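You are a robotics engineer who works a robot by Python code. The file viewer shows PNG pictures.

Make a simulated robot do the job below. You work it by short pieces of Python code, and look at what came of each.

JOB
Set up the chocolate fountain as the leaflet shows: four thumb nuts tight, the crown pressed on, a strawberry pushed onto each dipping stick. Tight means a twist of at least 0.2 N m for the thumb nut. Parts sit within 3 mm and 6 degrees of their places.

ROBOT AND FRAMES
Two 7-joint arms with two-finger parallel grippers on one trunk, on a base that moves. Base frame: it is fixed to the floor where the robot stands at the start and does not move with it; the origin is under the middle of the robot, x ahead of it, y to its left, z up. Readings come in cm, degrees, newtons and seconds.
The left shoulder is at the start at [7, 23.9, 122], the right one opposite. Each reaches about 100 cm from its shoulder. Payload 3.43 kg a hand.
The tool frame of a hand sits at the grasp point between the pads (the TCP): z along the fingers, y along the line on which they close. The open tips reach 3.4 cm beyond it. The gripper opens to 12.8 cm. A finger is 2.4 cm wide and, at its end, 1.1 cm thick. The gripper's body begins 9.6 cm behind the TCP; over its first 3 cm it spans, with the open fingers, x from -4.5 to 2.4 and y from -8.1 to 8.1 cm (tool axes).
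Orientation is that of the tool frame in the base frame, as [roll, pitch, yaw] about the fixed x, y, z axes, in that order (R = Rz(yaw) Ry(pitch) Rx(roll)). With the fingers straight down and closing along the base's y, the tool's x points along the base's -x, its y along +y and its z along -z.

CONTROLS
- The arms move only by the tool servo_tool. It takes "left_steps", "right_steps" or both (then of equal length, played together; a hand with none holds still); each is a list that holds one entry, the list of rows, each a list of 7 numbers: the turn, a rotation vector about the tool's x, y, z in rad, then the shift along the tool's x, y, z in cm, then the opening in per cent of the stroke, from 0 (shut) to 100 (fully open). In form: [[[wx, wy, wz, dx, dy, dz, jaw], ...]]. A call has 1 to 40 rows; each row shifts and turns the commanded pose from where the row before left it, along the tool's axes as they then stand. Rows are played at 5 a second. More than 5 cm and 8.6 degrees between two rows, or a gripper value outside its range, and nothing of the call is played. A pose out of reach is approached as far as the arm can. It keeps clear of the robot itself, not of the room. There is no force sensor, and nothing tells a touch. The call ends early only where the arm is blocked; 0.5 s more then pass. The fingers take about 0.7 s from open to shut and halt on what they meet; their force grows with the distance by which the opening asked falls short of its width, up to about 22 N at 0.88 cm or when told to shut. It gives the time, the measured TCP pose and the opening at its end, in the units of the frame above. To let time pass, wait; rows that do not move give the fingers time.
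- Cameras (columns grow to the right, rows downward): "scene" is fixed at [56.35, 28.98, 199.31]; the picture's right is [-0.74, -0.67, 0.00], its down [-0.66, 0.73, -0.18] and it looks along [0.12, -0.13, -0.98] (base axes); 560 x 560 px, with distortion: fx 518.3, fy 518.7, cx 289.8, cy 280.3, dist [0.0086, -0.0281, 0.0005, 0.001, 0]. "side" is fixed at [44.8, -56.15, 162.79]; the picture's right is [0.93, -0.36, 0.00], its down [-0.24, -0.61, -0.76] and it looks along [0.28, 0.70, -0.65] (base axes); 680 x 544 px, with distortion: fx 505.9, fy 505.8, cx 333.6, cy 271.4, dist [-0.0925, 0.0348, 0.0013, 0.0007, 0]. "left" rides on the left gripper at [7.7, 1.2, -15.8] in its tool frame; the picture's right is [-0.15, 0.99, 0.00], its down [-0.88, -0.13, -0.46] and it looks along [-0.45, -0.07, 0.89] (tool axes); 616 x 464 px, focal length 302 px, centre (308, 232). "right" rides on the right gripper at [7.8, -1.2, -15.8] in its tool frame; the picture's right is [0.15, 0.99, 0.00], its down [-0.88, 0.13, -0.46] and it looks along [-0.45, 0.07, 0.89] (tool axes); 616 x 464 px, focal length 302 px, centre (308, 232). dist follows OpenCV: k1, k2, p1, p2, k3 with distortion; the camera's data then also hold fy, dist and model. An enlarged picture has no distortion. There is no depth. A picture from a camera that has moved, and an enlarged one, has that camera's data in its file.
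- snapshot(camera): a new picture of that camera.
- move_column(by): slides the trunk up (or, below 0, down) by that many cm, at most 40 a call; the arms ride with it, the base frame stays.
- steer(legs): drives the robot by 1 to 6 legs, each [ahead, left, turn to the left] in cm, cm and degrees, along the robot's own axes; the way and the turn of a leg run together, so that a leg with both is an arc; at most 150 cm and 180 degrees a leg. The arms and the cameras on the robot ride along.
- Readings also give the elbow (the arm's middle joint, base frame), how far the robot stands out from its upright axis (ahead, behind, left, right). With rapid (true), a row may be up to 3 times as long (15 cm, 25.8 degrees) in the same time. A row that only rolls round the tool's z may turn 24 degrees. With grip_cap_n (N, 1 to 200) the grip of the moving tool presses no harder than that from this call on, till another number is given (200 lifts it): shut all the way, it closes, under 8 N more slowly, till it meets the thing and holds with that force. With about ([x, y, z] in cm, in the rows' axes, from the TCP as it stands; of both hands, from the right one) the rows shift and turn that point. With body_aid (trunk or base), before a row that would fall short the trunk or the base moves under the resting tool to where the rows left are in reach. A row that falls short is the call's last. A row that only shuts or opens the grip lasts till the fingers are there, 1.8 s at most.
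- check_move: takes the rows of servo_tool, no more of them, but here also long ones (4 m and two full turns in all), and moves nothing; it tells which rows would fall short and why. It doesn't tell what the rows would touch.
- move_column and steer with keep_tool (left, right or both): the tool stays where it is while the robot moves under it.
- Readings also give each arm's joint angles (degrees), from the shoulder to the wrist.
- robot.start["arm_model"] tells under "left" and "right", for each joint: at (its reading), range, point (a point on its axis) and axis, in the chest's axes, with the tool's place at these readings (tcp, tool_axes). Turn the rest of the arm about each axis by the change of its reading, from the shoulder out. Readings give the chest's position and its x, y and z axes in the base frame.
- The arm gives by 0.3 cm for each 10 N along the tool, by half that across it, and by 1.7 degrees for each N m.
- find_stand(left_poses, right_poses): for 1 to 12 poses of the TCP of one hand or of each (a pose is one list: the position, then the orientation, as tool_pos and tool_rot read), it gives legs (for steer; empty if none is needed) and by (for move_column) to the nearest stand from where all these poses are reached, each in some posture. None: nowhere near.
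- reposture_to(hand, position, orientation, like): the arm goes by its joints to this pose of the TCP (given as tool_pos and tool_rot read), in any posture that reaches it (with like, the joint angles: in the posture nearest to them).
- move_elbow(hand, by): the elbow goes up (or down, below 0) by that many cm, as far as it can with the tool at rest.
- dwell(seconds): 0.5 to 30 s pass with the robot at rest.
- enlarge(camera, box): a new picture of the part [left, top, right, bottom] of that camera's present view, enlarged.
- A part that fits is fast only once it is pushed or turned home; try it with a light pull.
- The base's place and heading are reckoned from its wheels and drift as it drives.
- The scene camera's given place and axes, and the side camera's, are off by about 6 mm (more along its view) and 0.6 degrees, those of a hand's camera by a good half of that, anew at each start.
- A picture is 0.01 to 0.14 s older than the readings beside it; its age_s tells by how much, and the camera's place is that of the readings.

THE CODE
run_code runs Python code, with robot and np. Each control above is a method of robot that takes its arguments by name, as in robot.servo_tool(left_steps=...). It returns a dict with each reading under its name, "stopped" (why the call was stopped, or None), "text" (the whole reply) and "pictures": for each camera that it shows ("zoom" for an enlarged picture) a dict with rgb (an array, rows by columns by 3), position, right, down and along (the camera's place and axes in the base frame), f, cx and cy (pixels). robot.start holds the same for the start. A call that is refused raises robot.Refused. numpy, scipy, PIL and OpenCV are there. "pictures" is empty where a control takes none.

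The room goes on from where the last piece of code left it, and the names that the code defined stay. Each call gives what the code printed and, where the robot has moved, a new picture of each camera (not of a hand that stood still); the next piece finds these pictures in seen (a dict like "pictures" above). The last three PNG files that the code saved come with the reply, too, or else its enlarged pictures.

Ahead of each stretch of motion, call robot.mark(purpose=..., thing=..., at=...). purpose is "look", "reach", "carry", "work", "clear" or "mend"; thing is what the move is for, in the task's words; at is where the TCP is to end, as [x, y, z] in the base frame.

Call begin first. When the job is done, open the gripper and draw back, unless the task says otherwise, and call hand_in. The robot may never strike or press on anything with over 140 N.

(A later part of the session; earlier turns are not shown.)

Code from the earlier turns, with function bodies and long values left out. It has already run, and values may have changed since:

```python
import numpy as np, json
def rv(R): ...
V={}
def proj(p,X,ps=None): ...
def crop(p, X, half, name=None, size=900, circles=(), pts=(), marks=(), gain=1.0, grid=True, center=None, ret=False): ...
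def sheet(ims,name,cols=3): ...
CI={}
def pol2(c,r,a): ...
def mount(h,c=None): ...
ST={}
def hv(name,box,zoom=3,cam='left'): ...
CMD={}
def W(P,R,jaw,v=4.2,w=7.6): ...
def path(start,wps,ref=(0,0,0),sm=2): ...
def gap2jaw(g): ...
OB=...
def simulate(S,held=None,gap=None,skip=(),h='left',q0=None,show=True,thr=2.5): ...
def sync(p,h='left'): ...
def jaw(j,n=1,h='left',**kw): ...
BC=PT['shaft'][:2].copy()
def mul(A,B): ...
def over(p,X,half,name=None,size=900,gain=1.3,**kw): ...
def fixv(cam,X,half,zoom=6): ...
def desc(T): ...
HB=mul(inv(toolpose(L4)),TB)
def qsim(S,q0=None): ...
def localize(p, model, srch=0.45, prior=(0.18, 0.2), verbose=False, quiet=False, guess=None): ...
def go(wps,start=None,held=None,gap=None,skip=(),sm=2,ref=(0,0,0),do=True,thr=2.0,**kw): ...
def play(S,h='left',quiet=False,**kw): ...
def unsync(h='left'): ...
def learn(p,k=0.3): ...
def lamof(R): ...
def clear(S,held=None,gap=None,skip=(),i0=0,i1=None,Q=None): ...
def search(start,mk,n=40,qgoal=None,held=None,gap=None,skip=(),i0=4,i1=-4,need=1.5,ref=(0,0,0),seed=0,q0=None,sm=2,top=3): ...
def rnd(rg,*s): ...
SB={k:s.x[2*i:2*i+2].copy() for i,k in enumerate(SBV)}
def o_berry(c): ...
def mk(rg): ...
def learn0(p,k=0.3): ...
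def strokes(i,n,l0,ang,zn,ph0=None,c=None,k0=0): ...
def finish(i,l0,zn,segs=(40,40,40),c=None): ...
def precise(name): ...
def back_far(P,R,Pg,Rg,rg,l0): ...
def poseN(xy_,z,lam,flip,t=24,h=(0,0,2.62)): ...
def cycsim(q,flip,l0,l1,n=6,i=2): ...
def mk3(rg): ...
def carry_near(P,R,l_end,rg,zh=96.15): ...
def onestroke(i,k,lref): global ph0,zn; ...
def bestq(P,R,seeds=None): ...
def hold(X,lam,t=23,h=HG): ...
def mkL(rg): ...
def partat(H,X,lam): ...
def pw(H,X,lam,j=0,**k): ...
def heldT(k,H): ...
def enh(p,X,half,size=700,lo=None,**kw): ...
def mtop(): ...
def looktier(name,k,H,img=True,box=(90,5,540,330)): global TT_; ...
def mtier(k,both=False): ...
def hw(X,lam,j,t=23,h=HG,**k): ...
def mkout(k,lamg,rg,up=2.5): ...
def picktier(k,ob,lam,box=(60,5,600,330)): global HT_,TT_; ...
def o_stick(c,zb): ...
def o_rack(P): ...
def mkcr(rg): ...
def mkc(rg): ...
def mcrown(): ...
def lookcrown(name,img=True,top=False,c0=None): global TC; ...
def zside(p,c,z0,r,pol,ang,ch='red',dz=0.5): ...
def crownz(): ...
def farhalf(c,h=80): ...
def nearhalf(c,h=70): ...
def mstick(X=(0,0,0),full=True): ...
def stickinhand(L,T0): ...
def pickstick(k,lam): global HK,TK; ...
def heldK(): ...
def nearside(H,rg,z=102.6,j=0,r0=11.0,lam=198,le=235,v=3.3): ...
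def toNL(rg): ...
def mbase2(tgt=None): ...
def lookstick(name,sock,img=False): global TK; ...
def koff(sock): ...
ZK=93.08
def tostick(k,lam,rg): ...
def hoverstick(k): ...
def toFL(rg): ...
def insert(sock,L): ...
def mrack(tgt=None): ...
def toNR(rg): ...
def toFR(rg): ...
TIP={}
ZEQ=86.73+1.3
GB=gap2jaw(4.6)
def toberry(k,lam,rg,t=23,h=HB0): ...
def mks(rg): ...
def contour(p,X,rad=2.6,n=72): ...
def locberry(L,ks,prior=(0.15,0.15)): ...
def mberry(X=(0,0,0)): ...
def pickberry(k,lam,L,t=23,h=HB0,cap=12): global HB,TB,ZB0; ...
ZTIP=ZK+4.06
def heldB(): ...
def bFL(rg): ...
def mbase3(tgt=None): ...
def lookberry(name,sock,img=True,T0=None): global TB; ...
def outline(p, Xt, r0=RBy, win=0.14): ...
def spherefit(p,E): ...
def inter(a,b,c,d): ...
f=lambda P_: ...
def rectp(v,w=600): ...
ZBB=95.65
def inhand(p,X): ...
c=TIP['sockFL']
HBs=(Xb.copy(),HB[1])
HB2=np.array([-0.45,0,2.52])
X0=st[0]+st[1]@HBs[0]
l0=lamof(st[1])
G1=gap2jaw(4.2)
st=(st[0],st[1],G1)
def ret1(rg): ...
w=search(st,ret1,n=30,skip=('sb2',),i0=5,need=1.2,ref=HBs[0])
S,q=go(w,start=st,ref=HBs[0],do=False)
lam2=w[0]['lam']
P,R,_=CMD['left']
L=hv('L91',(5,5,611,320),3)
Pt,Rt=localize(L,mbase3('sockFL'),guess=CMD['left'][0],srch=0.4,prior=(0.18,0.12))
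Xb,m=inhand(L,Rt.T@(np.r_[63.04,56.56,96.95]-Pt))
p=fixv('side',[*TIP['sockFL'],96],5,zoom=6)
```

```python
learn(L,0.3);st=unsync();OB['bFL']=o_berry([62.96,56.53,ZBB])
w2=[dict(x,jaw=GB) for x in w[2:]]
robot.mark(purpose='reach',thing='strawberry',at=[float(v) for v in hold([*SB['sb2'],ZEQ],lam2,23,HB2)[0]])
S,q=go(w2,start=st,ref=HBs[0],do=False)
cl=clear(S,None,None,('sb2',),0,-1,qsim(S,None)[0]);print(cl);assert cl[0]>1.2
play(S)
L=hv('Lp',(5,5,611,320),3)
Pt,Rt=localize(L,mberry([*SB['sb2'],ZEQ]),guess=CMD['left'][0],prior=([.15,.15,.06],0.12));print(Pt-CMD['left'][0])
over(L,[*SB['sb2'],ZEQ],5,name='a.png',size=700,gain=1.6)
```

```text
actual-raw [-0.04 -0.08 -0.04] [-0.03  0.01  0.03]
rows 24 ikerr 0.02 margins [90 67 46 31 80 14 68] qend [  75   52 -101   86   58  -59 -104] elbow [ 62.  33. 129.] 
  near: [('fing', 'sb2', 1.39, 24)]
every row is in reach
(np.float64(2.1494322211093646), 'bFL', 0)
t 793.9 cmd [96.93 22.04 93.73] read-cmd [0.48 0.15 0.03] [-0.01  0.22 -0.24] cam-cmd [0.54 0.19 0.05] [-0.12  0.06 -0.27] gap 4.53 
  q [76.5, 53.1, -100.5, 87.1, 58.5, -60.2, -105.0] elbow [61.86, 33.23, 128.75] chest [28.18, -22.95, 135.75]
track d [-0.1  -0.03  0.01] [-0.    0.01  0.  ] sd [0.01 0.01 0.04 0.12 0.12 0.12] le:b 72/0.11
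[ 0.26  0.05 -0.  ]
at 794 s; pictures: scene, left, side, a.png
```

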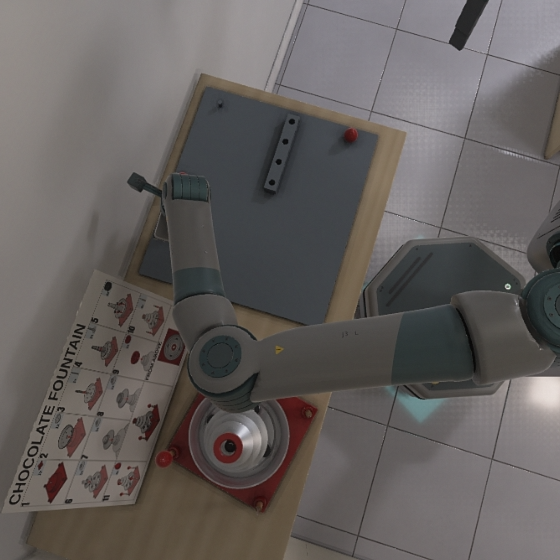

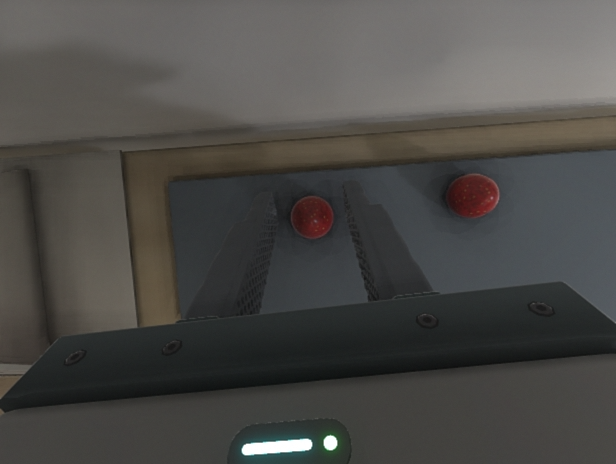

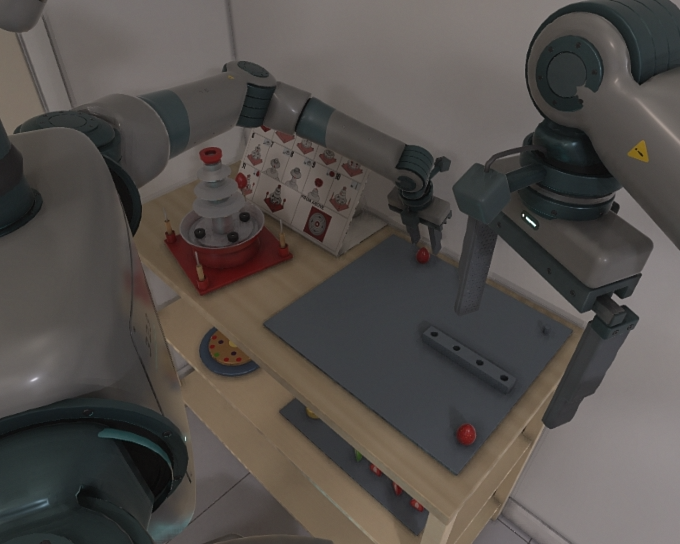

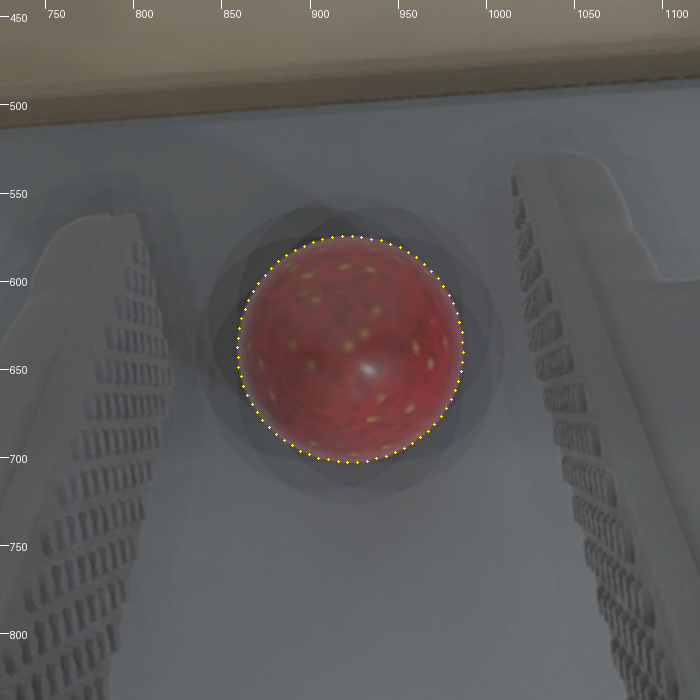

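```python
pickberry('sb2',lam2,L,t=23,h=HB2,cap=12)
print(inhand(ZB0,HB[0]))
```

```text
track d [-0.1  -0.03  0.01] [-0.    0.01  0.  ] sd [0.01 0.01 0.04 0.12 0.12 0.12] le:b 72/0.11
actual-raw [ 0.26  0.05 -0.  ] [-0.07  0.13 -0.25]
sync [ 0.26  0.05 -0.  ] [-0.07  0.13 -0.25]
rows 6 ikerr 0.01 margins [ 94  75  46  58 105  55  67] qend [  74   52 -101   84   57  -57 -104] elbow [ 62.  33. 127.] 
  near: [('fing', 'tray', 0.21, 6), ('fing', 'sb2', 0.38, 6)]
gap 3.1 None
track d [0.01 0.   0.09] [ 0.01 -0.    0.  ] sd [0.01 0.01 0.02 0.12 0.12 0.12] le:b 51/0.14
actual-raw [-0.03 -0.08 -0.15] [ 0.11 -0.01  0.18]
equator in tool [-0.26 -0.01  2.48]
(array([-0.29, -0.  ,  2.53]), np.float64(0.15968309678391973))
at 797 s; pictures: scene, left, side, a.png
```

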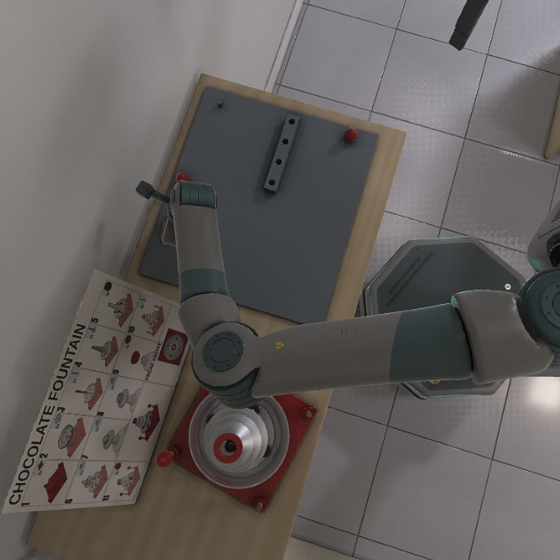

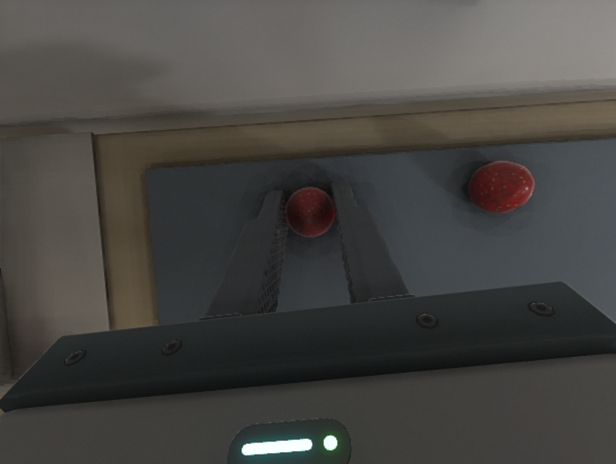

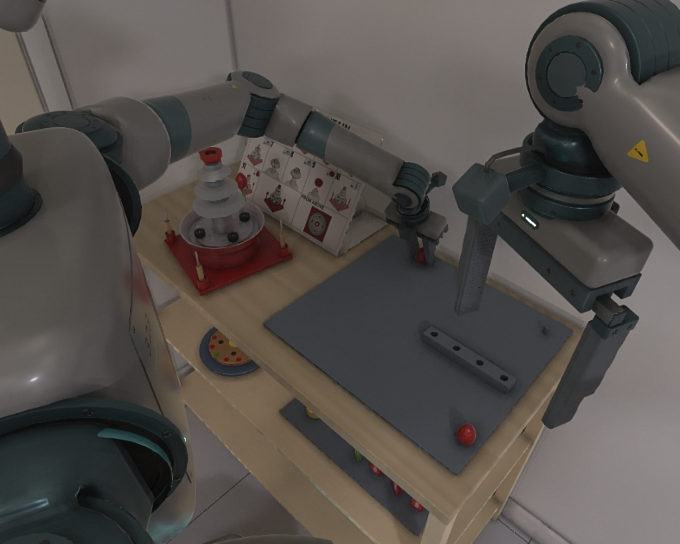

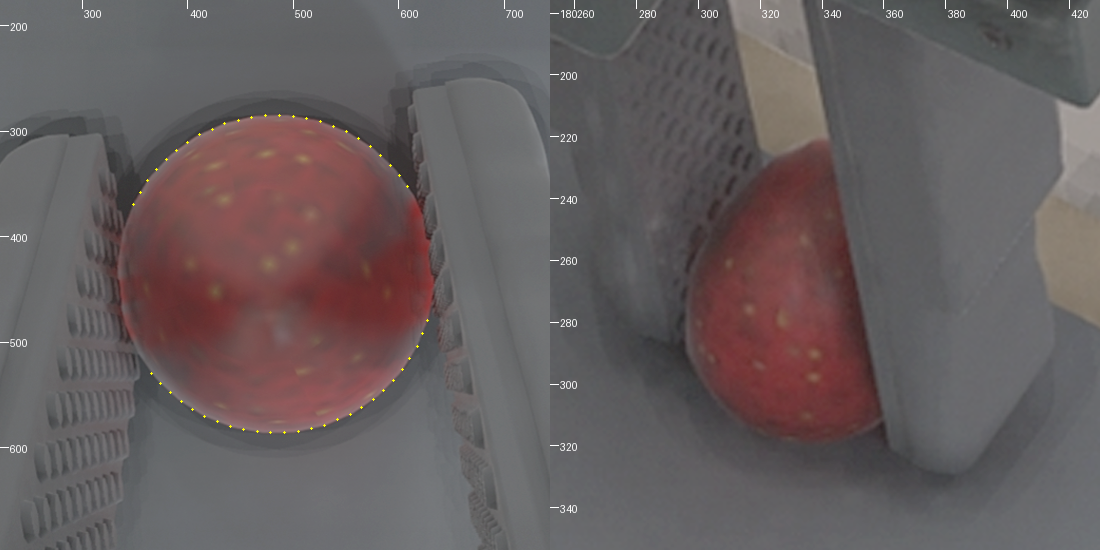

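```python
st=unsync();X0=st[0]+st[1]@HB[0];l0=lamof(st[1]);lu=np.array([np.cos(np.radians(l0)),np.sin(np.radians(l0)),0]);print(X0,l0)
def bNL(rg):
    a=rnd(rg,2,2,1,10);c=TIP['sockNL']
    ns,le=nearside(HB,rg,z=101.6,j=0,r0=11.8,lam=195,le=227)
    w=[pw(HB,X0+[0,0,2],l0,v=1.4),pw(HB,X0+[0,0,6]+3*lu,l0,v=3),pw(HB,np.array([78,25,100.5])+a[:3],205+a[3])]+ns+[pw(HB,[*c,100.8],le,v=2.0),pw(HB,[*c,ZTIP+2.3],le,v=0.9)]
    return w
w=search(st,bNL,n=40,held=heldB(),gap=3.1,skip=('kNL',),i0=4,i1=-1,need=1.8,ref=HB[0])
S,q=go(w,start=st,held=heldB(),gap=3.1,ref=HB[0],do=False,thr=3);print(lamof(w[-1]['R']))
```

```text
[97.45 22.35 88.12] 208.93448922997425
cost 20.3 rows 27 [  77  132 -110  119   64  -42 -133] [90 10 37  4 99 44 21] [ 2  7  1  7  2  6 10] (np.float64(2.241395740483326), 'tierL', 16)
rows 27 ikerr 0.02 margins [90 10 37  4 99 44 21] qend [  77  132 -110  119   64  -42 -133] elbow [  9.  35. 141.] 
  near: [('held', 'tray', 0.06, 0), ('fing', 'tray', 0.15, 0), ('held', 'kNL', 1.35, 27), ('fing', 'kNL', 1.74, 27), ('fing', 'tierL', 2.2, 16), ('fing', 'tierM', 2.79, 16)]
every row is in reach
227.6633795239855
at 797 s; pictures: scene, side
```

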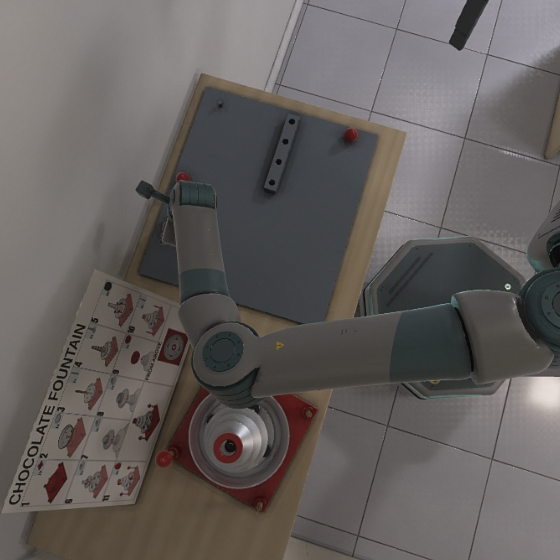

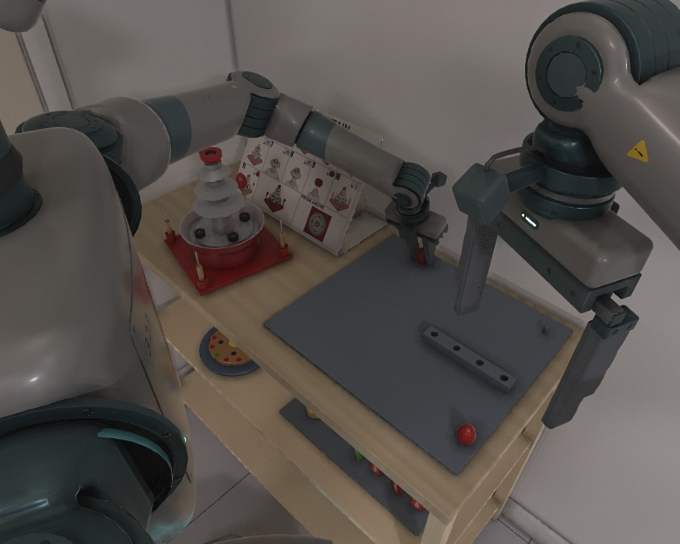

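```python
wNL=w
robot.mark(purpose='carry',thing='strawberry',at=[float(v) for v in w[-1]['P']])
go(w[:2],start=st,held=heldB(),gap=3.1,ref=HB[0],sm=1,quiet=True)
Z=hv('Zl',(230,140,390,290),6);Xb,m=inhand(Z,HB[0]);print(Xb,m,ST['left_finger_gap'])
def cmpb(ps,name='a.png'):
    ims=[]
    for p in ps:
        u=proj(p,HB[0],mount('left'))[0];ims.append(crop(p,HB[0],p['f']*2.1/20,size=450,center=u,gain=1.7,ret=True,grid=False))
    return ims
sheet(cmpb([ZB0,Z]),'a.png',cols=2)
```

```text
rows 5 ikerr 0.02 margins [ 92  75  46  48 107  50  68] qend [  78   56 -100   96   57  -65 -100] elbow [ 60.  35. 130.] 
  near: [('held', 'tray', 0.06, 0), ('fing', 'tray', 0.15, 0)]
every row is in reach
[-0.5  -0.01  3.02] 0.2090302283257402 3.13
at 799 s; pictures: scene, left, side, a.png
```

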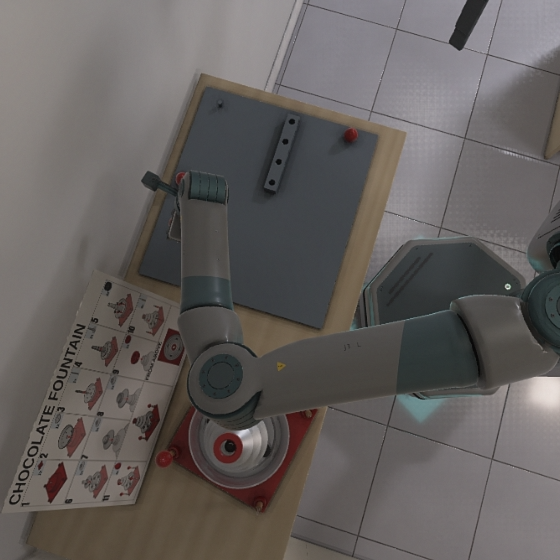

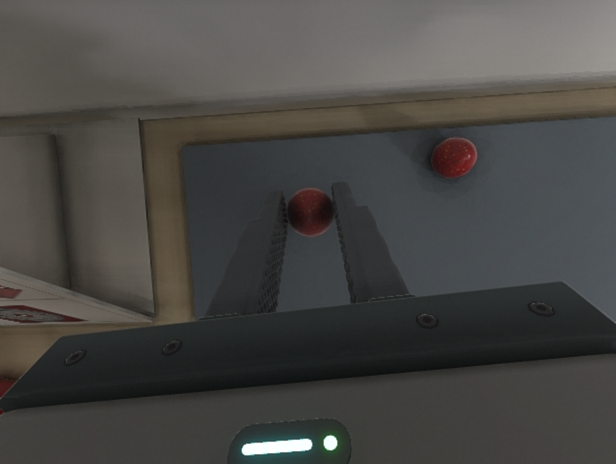

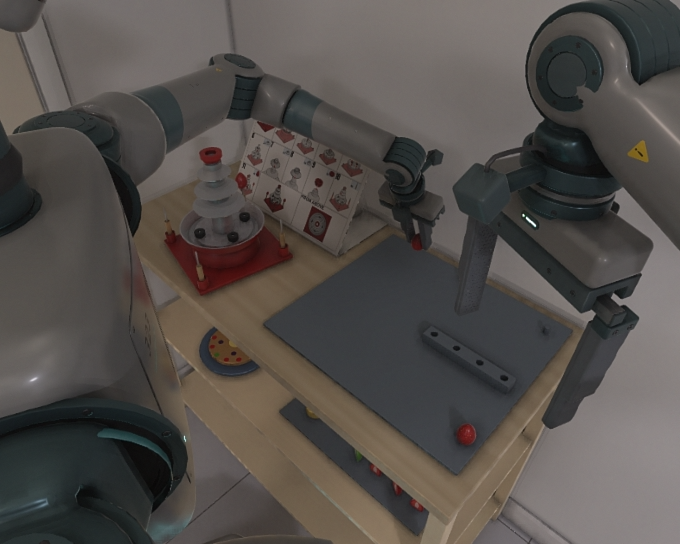

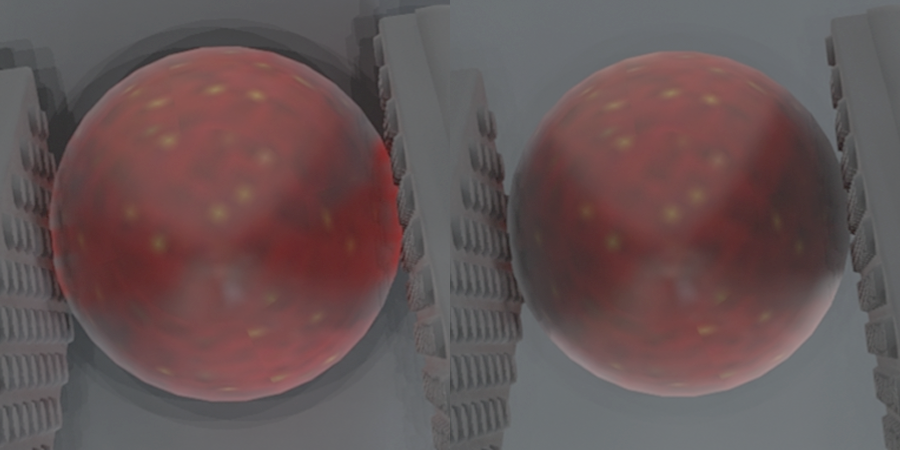

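```python
dH=Xb-HB[0];HB=(Xb.copy(),HB[1])
st=unsync();w=[dict(x) for x in wNL[2:]]
le=lamof(w[-1]['R']);c=TIP['sockNL']
w[-2]=pw(HB,[*c,100.5],le,v=2.0);w[-1]=pw(HB,[*c,ZTIP+1.85],le,v=0.9)
S,q=go(w,start=st,held=heldB(),gap=3.1,ref=HB[0],do=False,thr=3)
cl=clear(S,heldB(),3.1,('kNL',),0,-1,qsim(S,None)[0]);print(cl);assert cl[0]>1.7
play(S)
def lookb(name,sock,img=True,side=True):
    global HB,Xb,EQ
    L=hv(name,(5,5,611,320),3);P,R=localize(L,mbase3(sock),guess=CMD['left'][0],srch=0.4,prior=(0.18,0.12));print('tool-cmd',P-CMD['left'][0],np.degrees(rv(R@CMD['left'][1].T)),'gap',ST['left_finger_gap'])
    Xb,m=inhand(L,Xb);EQ=P+R@Xb;c=TIP[sock];print('   in tool',Xb,'res %.2f'%m,'equator',EQ,'off',EQ[:2]-c,'bottom %.2f'%(EQ[2]-1.3),desc(mul((P,R),HB)))
    if img:
        p=fixv('side',[*c,96],6);V[name+'s']=p;u=proj(L,HB[0],mount('left'))[0]
        sheet([over(L,[*(CI[sock][:2]+BC)/2,94],17,size=550,gain=1.4),crop(L,HB[0],L['f']*2.1/20,size=550,center=u,gain=1.7,ret=True,grid=False,pts=[outline(L,Xb)]),crop(p,[*c,95.5],5,size=550,gain=1.7,circles=[np.r_[c,ZK,0.6],np.r_[EQ[:2],EQ[2]-1.3,1.15]])],'a.png')
    return L
L=lookb('L92','sockNL')
```

```text
rows 24 ikerr 0.01 margins [90 10 38  4 99 44 22] qend [  76  132 -109  119   64  -42 -133] elbow [  9.  35. 141.] 
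  near: [('held', 'kNL', 1.06, 24), ('fing', 'kNL', 1.83, 24), ('fing', 'tierL', 2.19, 13), ('fing', 'tierM', 2.81, 13)]
every row is in reach
(np.float64(2.2426237390869885), 'tierL', 13)
t 804.0 cmd [ 42.38  51.29 101.96] read-cmd [0.05 0.09 0.18] [ 0.02  0.35 -0.09] cam-cmd [0.14 0.15 0.13] [ 0.03  0.2  -0.04] gap 3.09 
  q [71.4, 130.9, -108.3, 119.1, 63.3, -38.7, -130.1] elbow [9.55, 35.08, 143.04] chest [27.71, -22.74, 135.97]
track d [ 0.11  0.07 -0.05] [-0.02 -0.02 -0.08] sd [0.01 0.02 0.03 0.07 0.08 0.06] le:rim 81/0.14 le:rimI 86/0.12 le:FL 20/0.11 le:nut1 24/0.55 le:nut2 22/0.53
tool-cmd [-0.16 -0.07  0.12] [0.05 0.3  0.01] gap 3.09
   in tool [-0.49  0.    2.97] res 0.23 equator [42.69 51.74 99.15] off [-0.17 -0.09] bottom 97.85 [42.69 51.76 99.1 ] tilt [ 0.3  -0.05] yaw 18.50
at 804 s; pictures: scene, left, side, a.png
```

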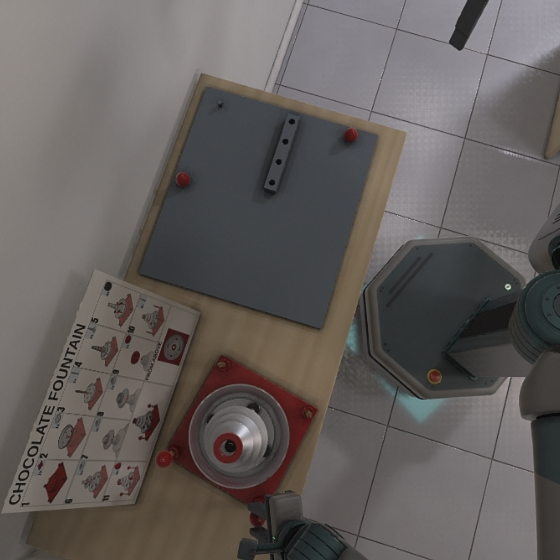

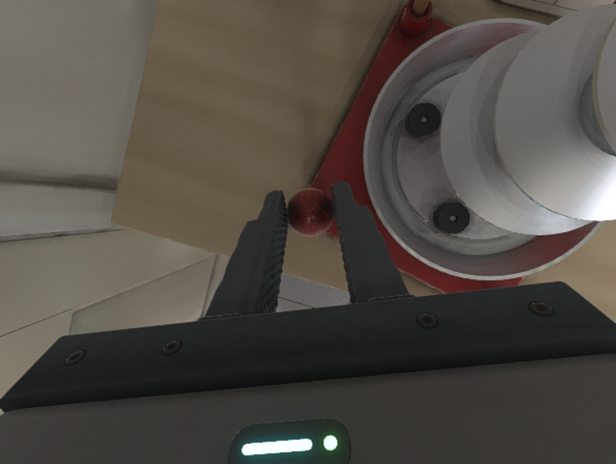

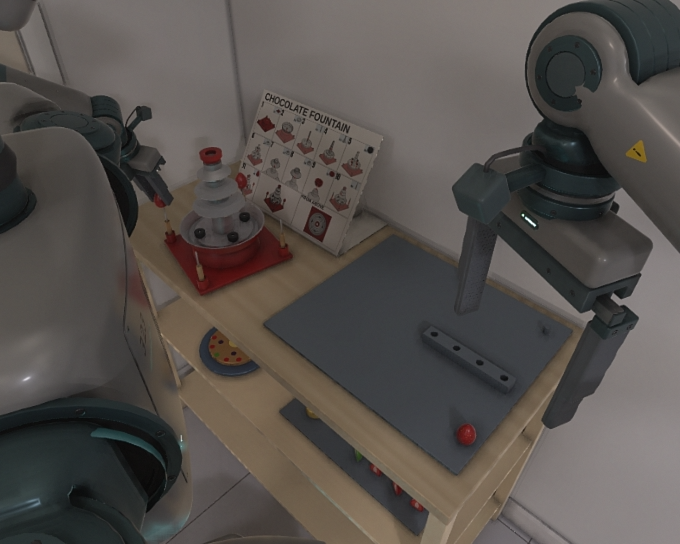

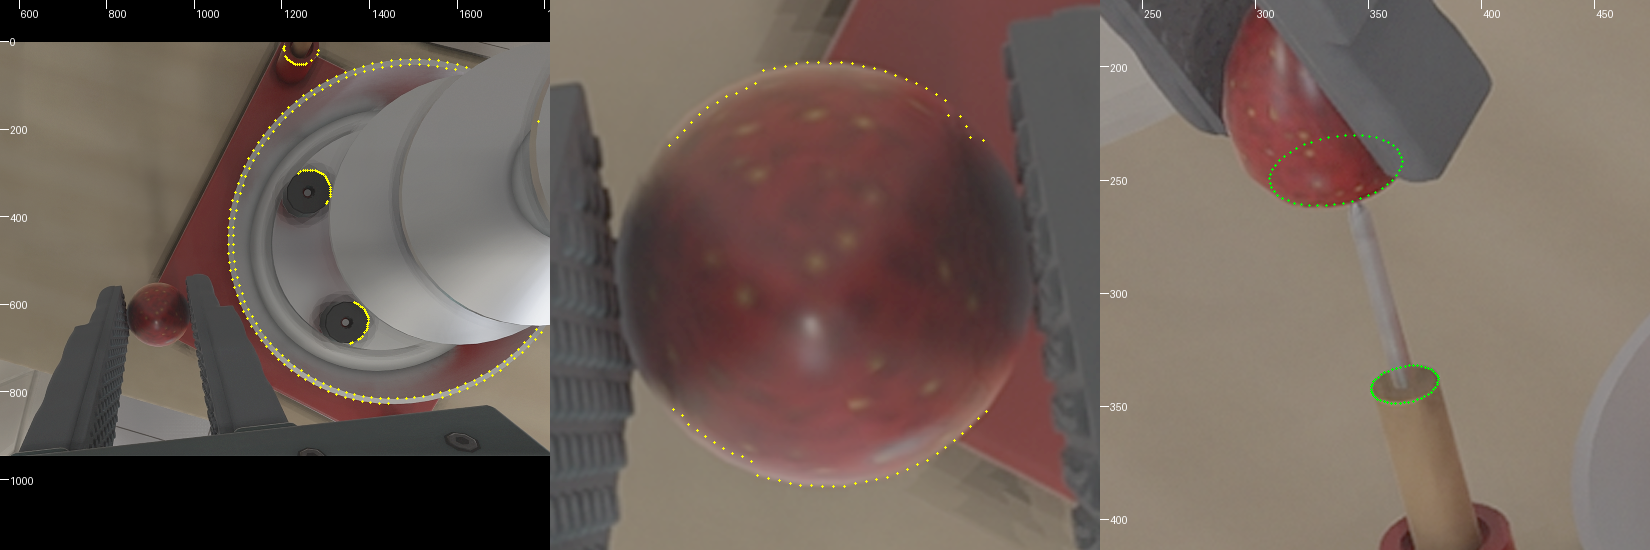

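```python
learn(L);sync(L);P,R,j=CMD['left'];off=EQ[:2]-c
S=path(CMD['left'],[W(P+[*(-0.75*off),-0.6],R,0,v=0.35)],sm=1);play(S)
L=lookb('L93','sockNL')
```

```text
actual-raw [-0.16 -0.07  0.12] [0.05 0.3  0.01]
sync [-0.16 -0.07  0.12] [0.05 0.3  0.01]
t 804.9 cmd [ 42.36  51.28 101.48] read-cmd [ 0.18  0.1  -0.03] [-0.02  0.05 -0.1 ] cam-cmd [0.07 0.18 0.13] [-0.01 -0.11  0.03] gap 3.09 
  q [71.9, 130.3, -109.3, 118.9, 62.3, -38.4, -129.3] elbow [9.97, 35.59, 142.78] chest [27.71, -22.74, 135.97]
track d [0.02 0.12 0.02] [ 0.   -0.02 -0.09] sd [0.01 0.02 0.03 0.07 0.08 0.06] le:rim 77/0.15 le:rimI 84/0.14 le:FL 20/0.18 le:nut1 25/0.55 le:nut2 22/0.62
tool-cmd [-0.05 -0.11 -0.01] [-0.02 -0.01  0.05] gap 3.09
   in tool [-0.49  0.    2.97] res 0.25 equator [42.78 51.7  98.54] off [-0.09 -0.13] bottom 97.24 [42.78 51.72 98.5 ] tilt [ 0.29 -0.03] yaw 18.55
at 805 s; pictures: scene, left, side, a.png
```

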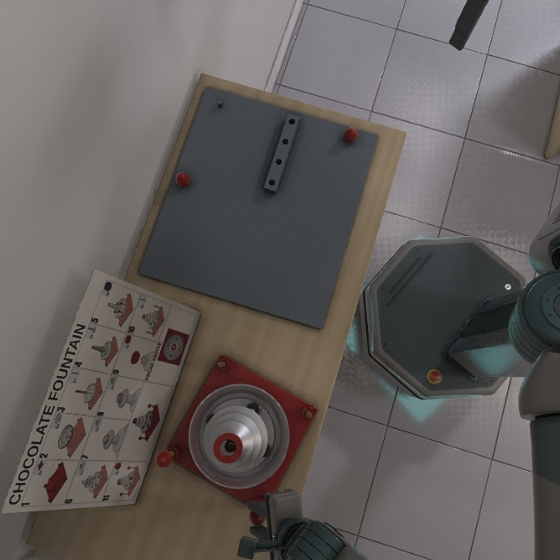

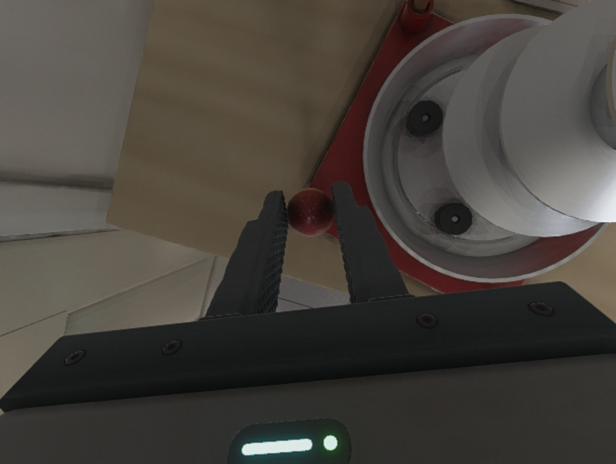

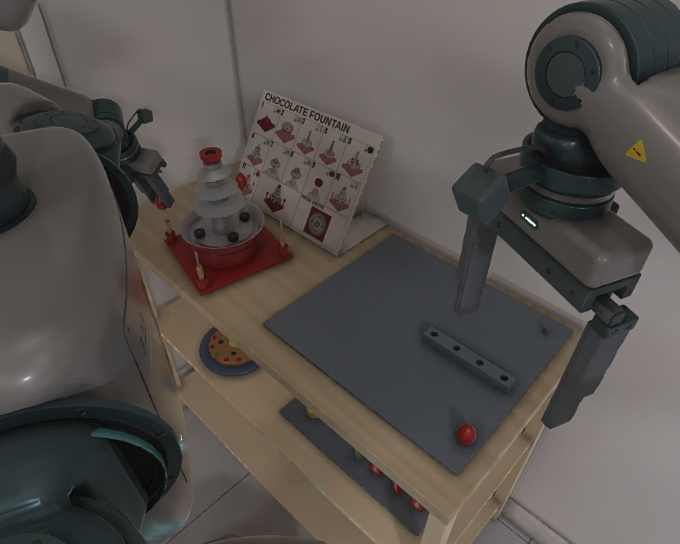

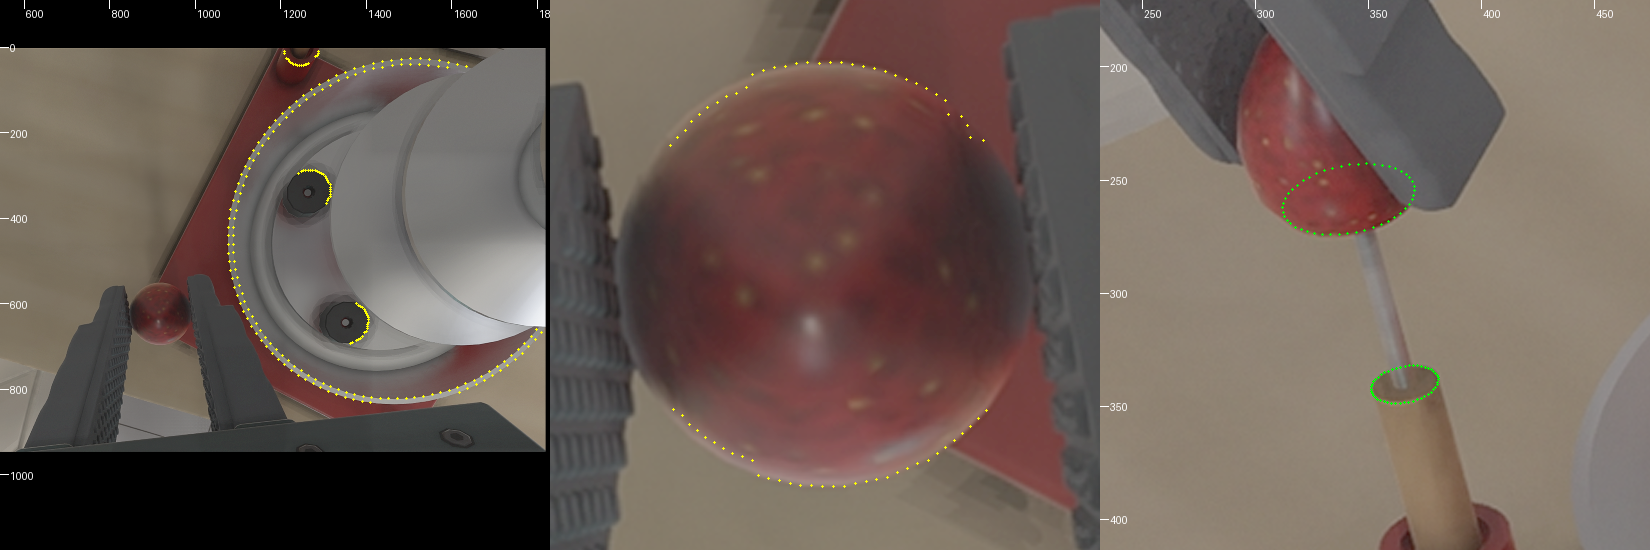

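```python
learn(L,0.2);sync(L);P,R,j=CMD['left'];off=EQ[:2]-c;dz=ZBB+1.3-EQ[2]-0.55;d=-0.75*off
robot.mark(purpose='work',thing='strawberry',at=[float(v) for v in P+[*d,dz]])
S=path(CMD['left'],[W(P+[*d,-0.05],R,0,v=0.14),W(P+[*d,dz],R,0,v=0.35)],sm=1);play(S)
L=lookb('L94','sockNL')
```

```text
actual-raw [-0.16 -0.16  0.07] [0.01 0.2  0.06]
sync [-0.05 -0.11 -0.01] [-0.02 -0.01  0.05]
t 807.0 cmd [42.38 51.27 99.32] read-cmd [0.22 0.27 0.33] [ 0.23 -0.28 -0.29] cam-cmd [0.37 0.24 0.38] [ 0.19 -0.26 -0.13] gap 3.11 
  q [74.1, 129.1, -112.6, 117.6, 59.4, -37.6, -127.8] elbow [10.31, 35.92, 141.2] chest [27.66, -22.88, 135.7]
track d [-0.03  0.08 -0.16] [-0.02 -0.04 -0.09] sd [0.01 0.02 0.03 0.07 0.08 0.07] le:rim 55/0.14 le:rimI 59/0.15 le:FL 10/0.14 le:nut1 25/0.62 le:nut2 20/0.73
tool-cmd [ 0.09 -0.01  0.32] [ 0.23 -0.23 -0.12] gap 3.11
   in tool [-0.41 -0.    2.78] res 0.22 equator [42.94 51.8  96.93] off [ 0.08 -0.03] bottom 95.63 [42.95 51.82 96.68] tilt [ 0.06 -0.26] yaw 18.43
at 807 s; pictures: scene, left, side, a.png
```

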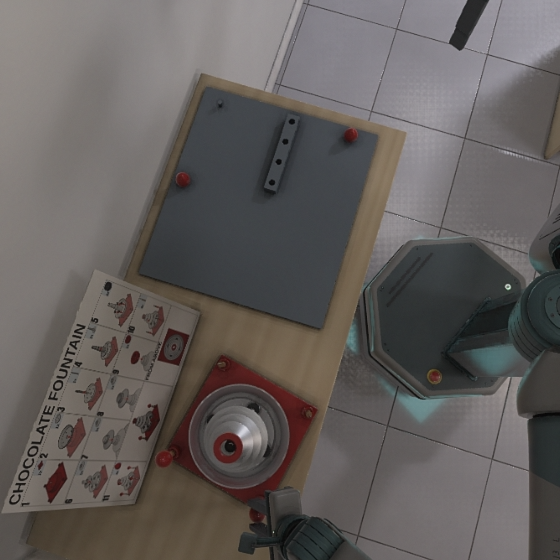

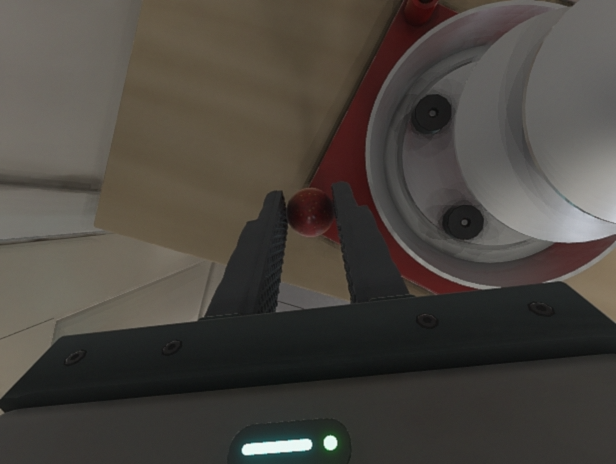

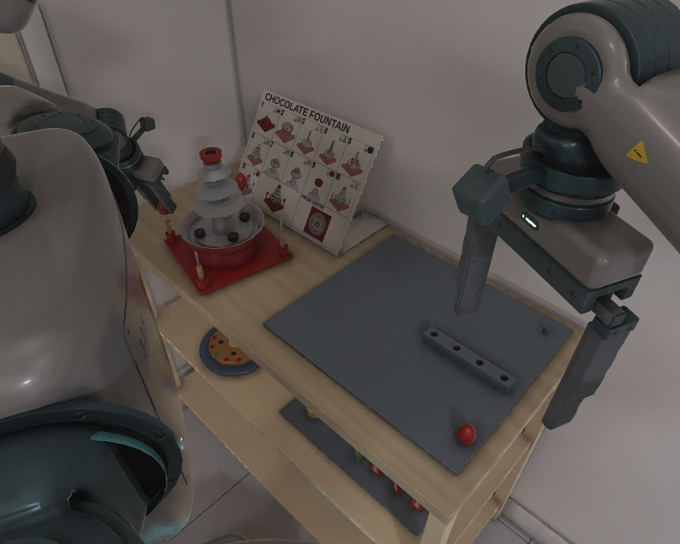

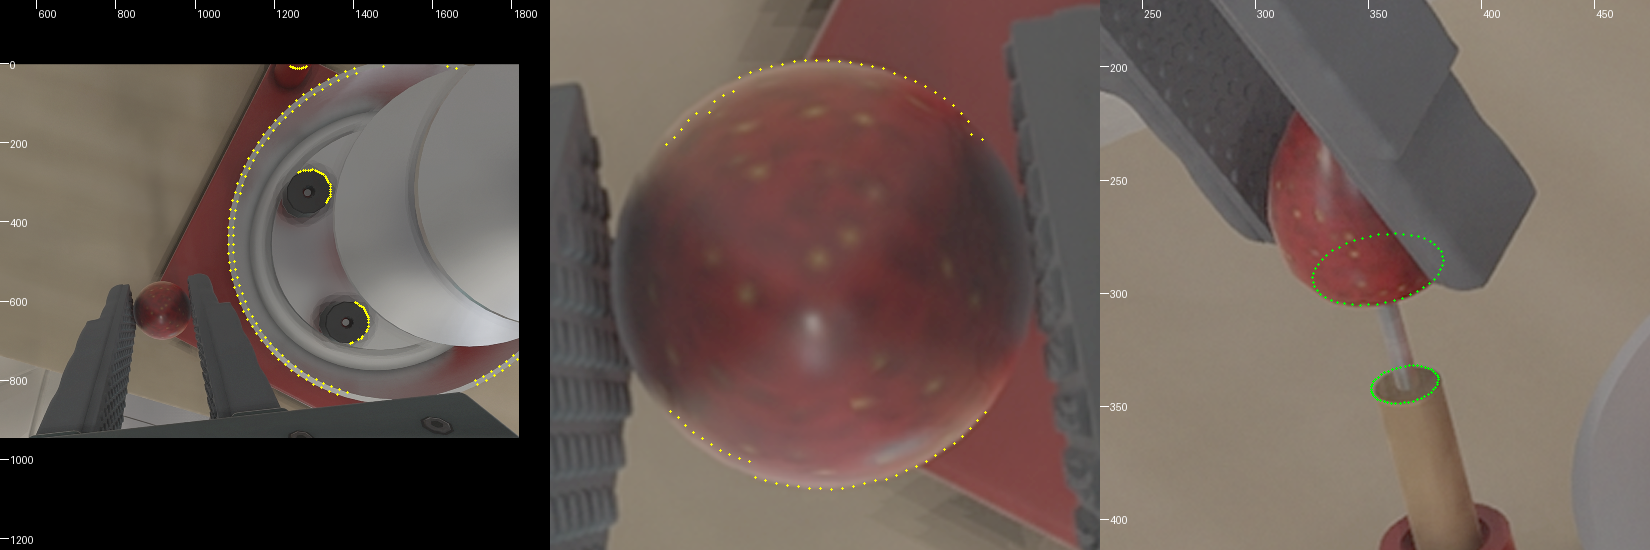

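```python
P,R,j=CMD['left']
S=path(CMD['left'],[W(P+[0,0,0.8],R,0,v=0.3)],sm=1);play(S)
L=lookb('L95','sockNL')
```

```text
t 808.1 cmd [ 42.38  51.27 100.12] read-cmd [0.4  0.35 0.07] [ 0.01 -0.08 -0.09] cam-cmd [0.55 0.35 0.06] [-0.06 -0.18 -0.05] gap 3.08 
  q [73.1, 129.2, -111.4, 117.8, 60.6, -37.7, -128.3] elbow [10.31, 35.88, 141.86] chest [27.71, -22.81, 135.74]
track d [ 0.03 -0.01  0.04] [-0.02 -0.07 -0.08] sd [0.01 0.02 0.03 0.07 0.08 0.06] le:rim 61/0.14 le:rimI 67/0.16 le:FL 15/0.12 le:nut1 25/0.66 le:nut2 22/0.61
tool-cmd [ 0.12  0.12 -0.03] [-0.01 -0.06  0.01] gap 3.08
   in tool [-0.41  0.    2.77] res 0.27 equator [42.97 51.93 97.39] off [0.1  0.09] bottom 96.09 [42.97 51.94 97.13] tilt [ 0.23 -0.02] yaw 18.56
at 808 s; pictures: scene, left, side, a.png
```

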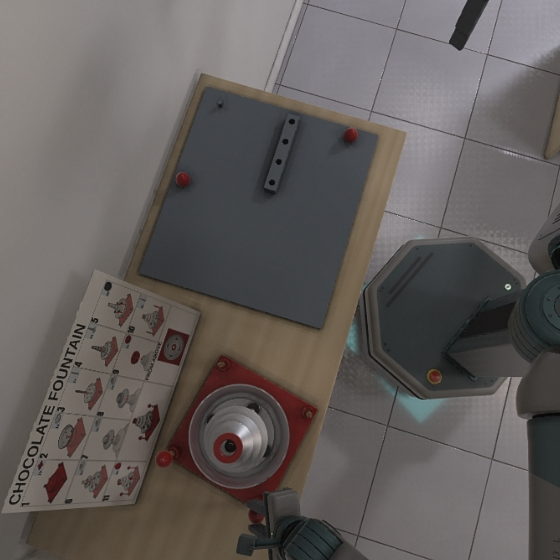

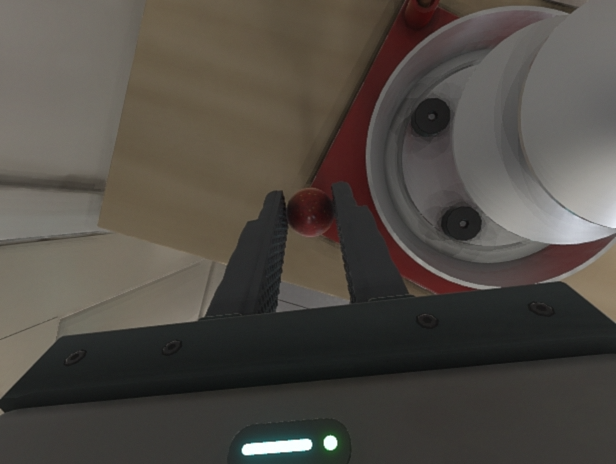

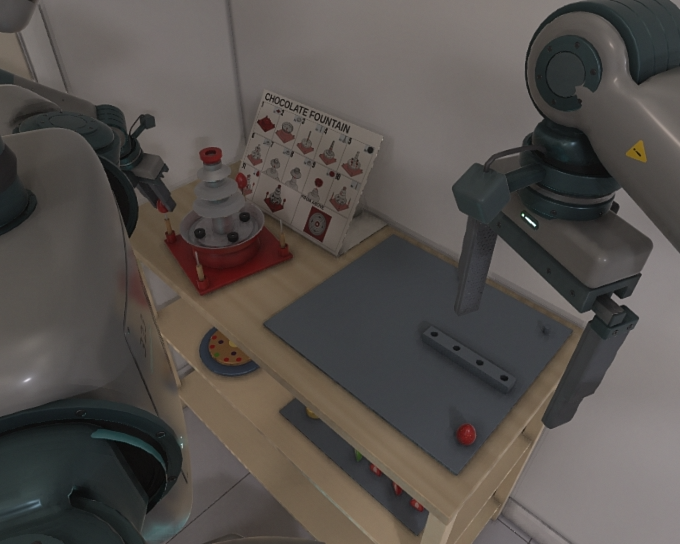

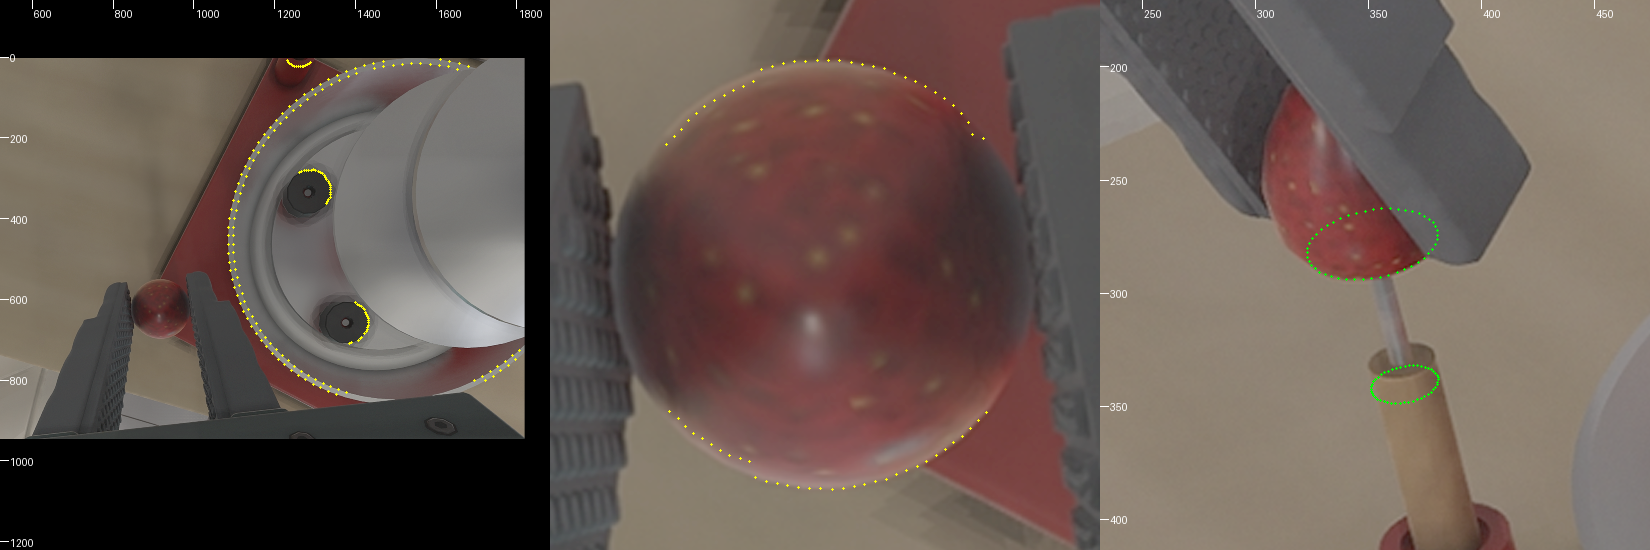

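```python
def setdown(sock,name,up=4.8,gain=0.7):
    P,R,j=CMD['left'];d=gain*(CI[sock][:2]-EQ[:2]);dz=ZBB+1.3-EQ[2]-0.14
    S=path(CMD['left'],[W(P+[*d,dz],R,0,v=0.31)],sm=1);play(S,quiet=True)
    L=lookb(name+'a',sock,img=False);assert abs(EQ[2]-ZBB-1.3)<0.12 and np.linalg.norm(EQ[:2]-CI[sock][:2])<0.3
    OB['b'+sock[4:]]=o_berry([*EQ[:2],ZBB])
    P,R,_=CMD['left'];robot.mark(purpose='clear',thing='strawberry',at=[float(v) for v in P+[0,0,up]])
    wps=[W(P+[0,0,2],R,GB,v=1.2),W(P+[0,0,up],R,GB,v=2.0)];S=path((P,R,GB),wps,sm=1);simulate(S,thr=2.5)
    jaw(GB,1);play(S,quiet=True)
    return lookfree(name,sock)
def lookfree(name,sock):
    L=hv(name,(5,5,611,320),3);Pt,Rt=localize(L,mbase3(sock),guess=CMD['left'][0],srch=0.4,prior=(0.18,0.12));print(Pt-CMD['left'][0]);c=CI[sock][:2]
    X_,m=inhand(L,Rt.T@(np.r_[EQ[:2],96.95]-Pt));E_=Pt+Rt@X_;print('equator',E_,'off socket',E_[:2]-c,m);OB['b'+sock[4:]]=o_berry([*E_[:2],ZBB])
    p=fixv('side',[*c,94],6,zoom=6);V[name+'s']=p
    sheet([crop(p,[*c,94],6,size=700,gain=1.8,ret=True,circles=[np.r_[c,ZK,0.6],np.r_[c,ZBB,1.15],np.r_[c,ZBB+3.7,0.38],CI[sock]]),crop(L,[*c,96],5,size=700,gain=1.6,ret=True,circles=[np.r_[c,ZBB+1.3,1.6]])],'a.png',cols=2)
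    return L
L=setdown('sockNL','L96')
```

```text
track d [ 0.01  0.02 -0.04] [ 0.1  -0.13 -0.1 ] sd [0.01 0.02 0.03 0.07 0.08 0.07] le:rim 54/0.15 le:rimI 57/0.12 le:FL 8/0.21 le:nut1 25/0.65 le:nut2 21/0.71
tool-cmd [0.1  0.04 0.11] [ 0.16 -0.13 -0.06] gap 3.08
   in tool [-0.4   0.    2.76] res 0.22 equator [42.85 51.83 96.96] off [-0.02 -0.  ] bottom 95.66 [42.85 51.85 96.68] tilt [ 0.16 -0.19] yaw 18.49
rows 5 ikerr 0.02 margins [95 15 34 24 97 74 40] qend [  70  132 -104  120   67  -41 -132] elbow [  9.  35. 144.] 
  near: [('fing', 'bNL', 0.68, 1), ('fing', 'kNL', 2.08, 0), ('fing', 'bowl', 2.12, 0)]
gap 4.56 None
track d [-0.01  0.13 -0.01] [-0.02 -0.03 -0.06] sd [0.02 0.02 0.03 0.07 0.08 0.05] le:rim 71/0.13 le:rimI 70/0.11 le:FL 28/0.14 le:nut1 17/0.40 le:nut2 20/0.80
[ 0.04 -0.04 -0.02]
equator [42.8  51.8  96.43] off socket [-0.02 -0.1 ] 0.5645469730818188
at 811 s; pictures: scene, left, side, a.png
```

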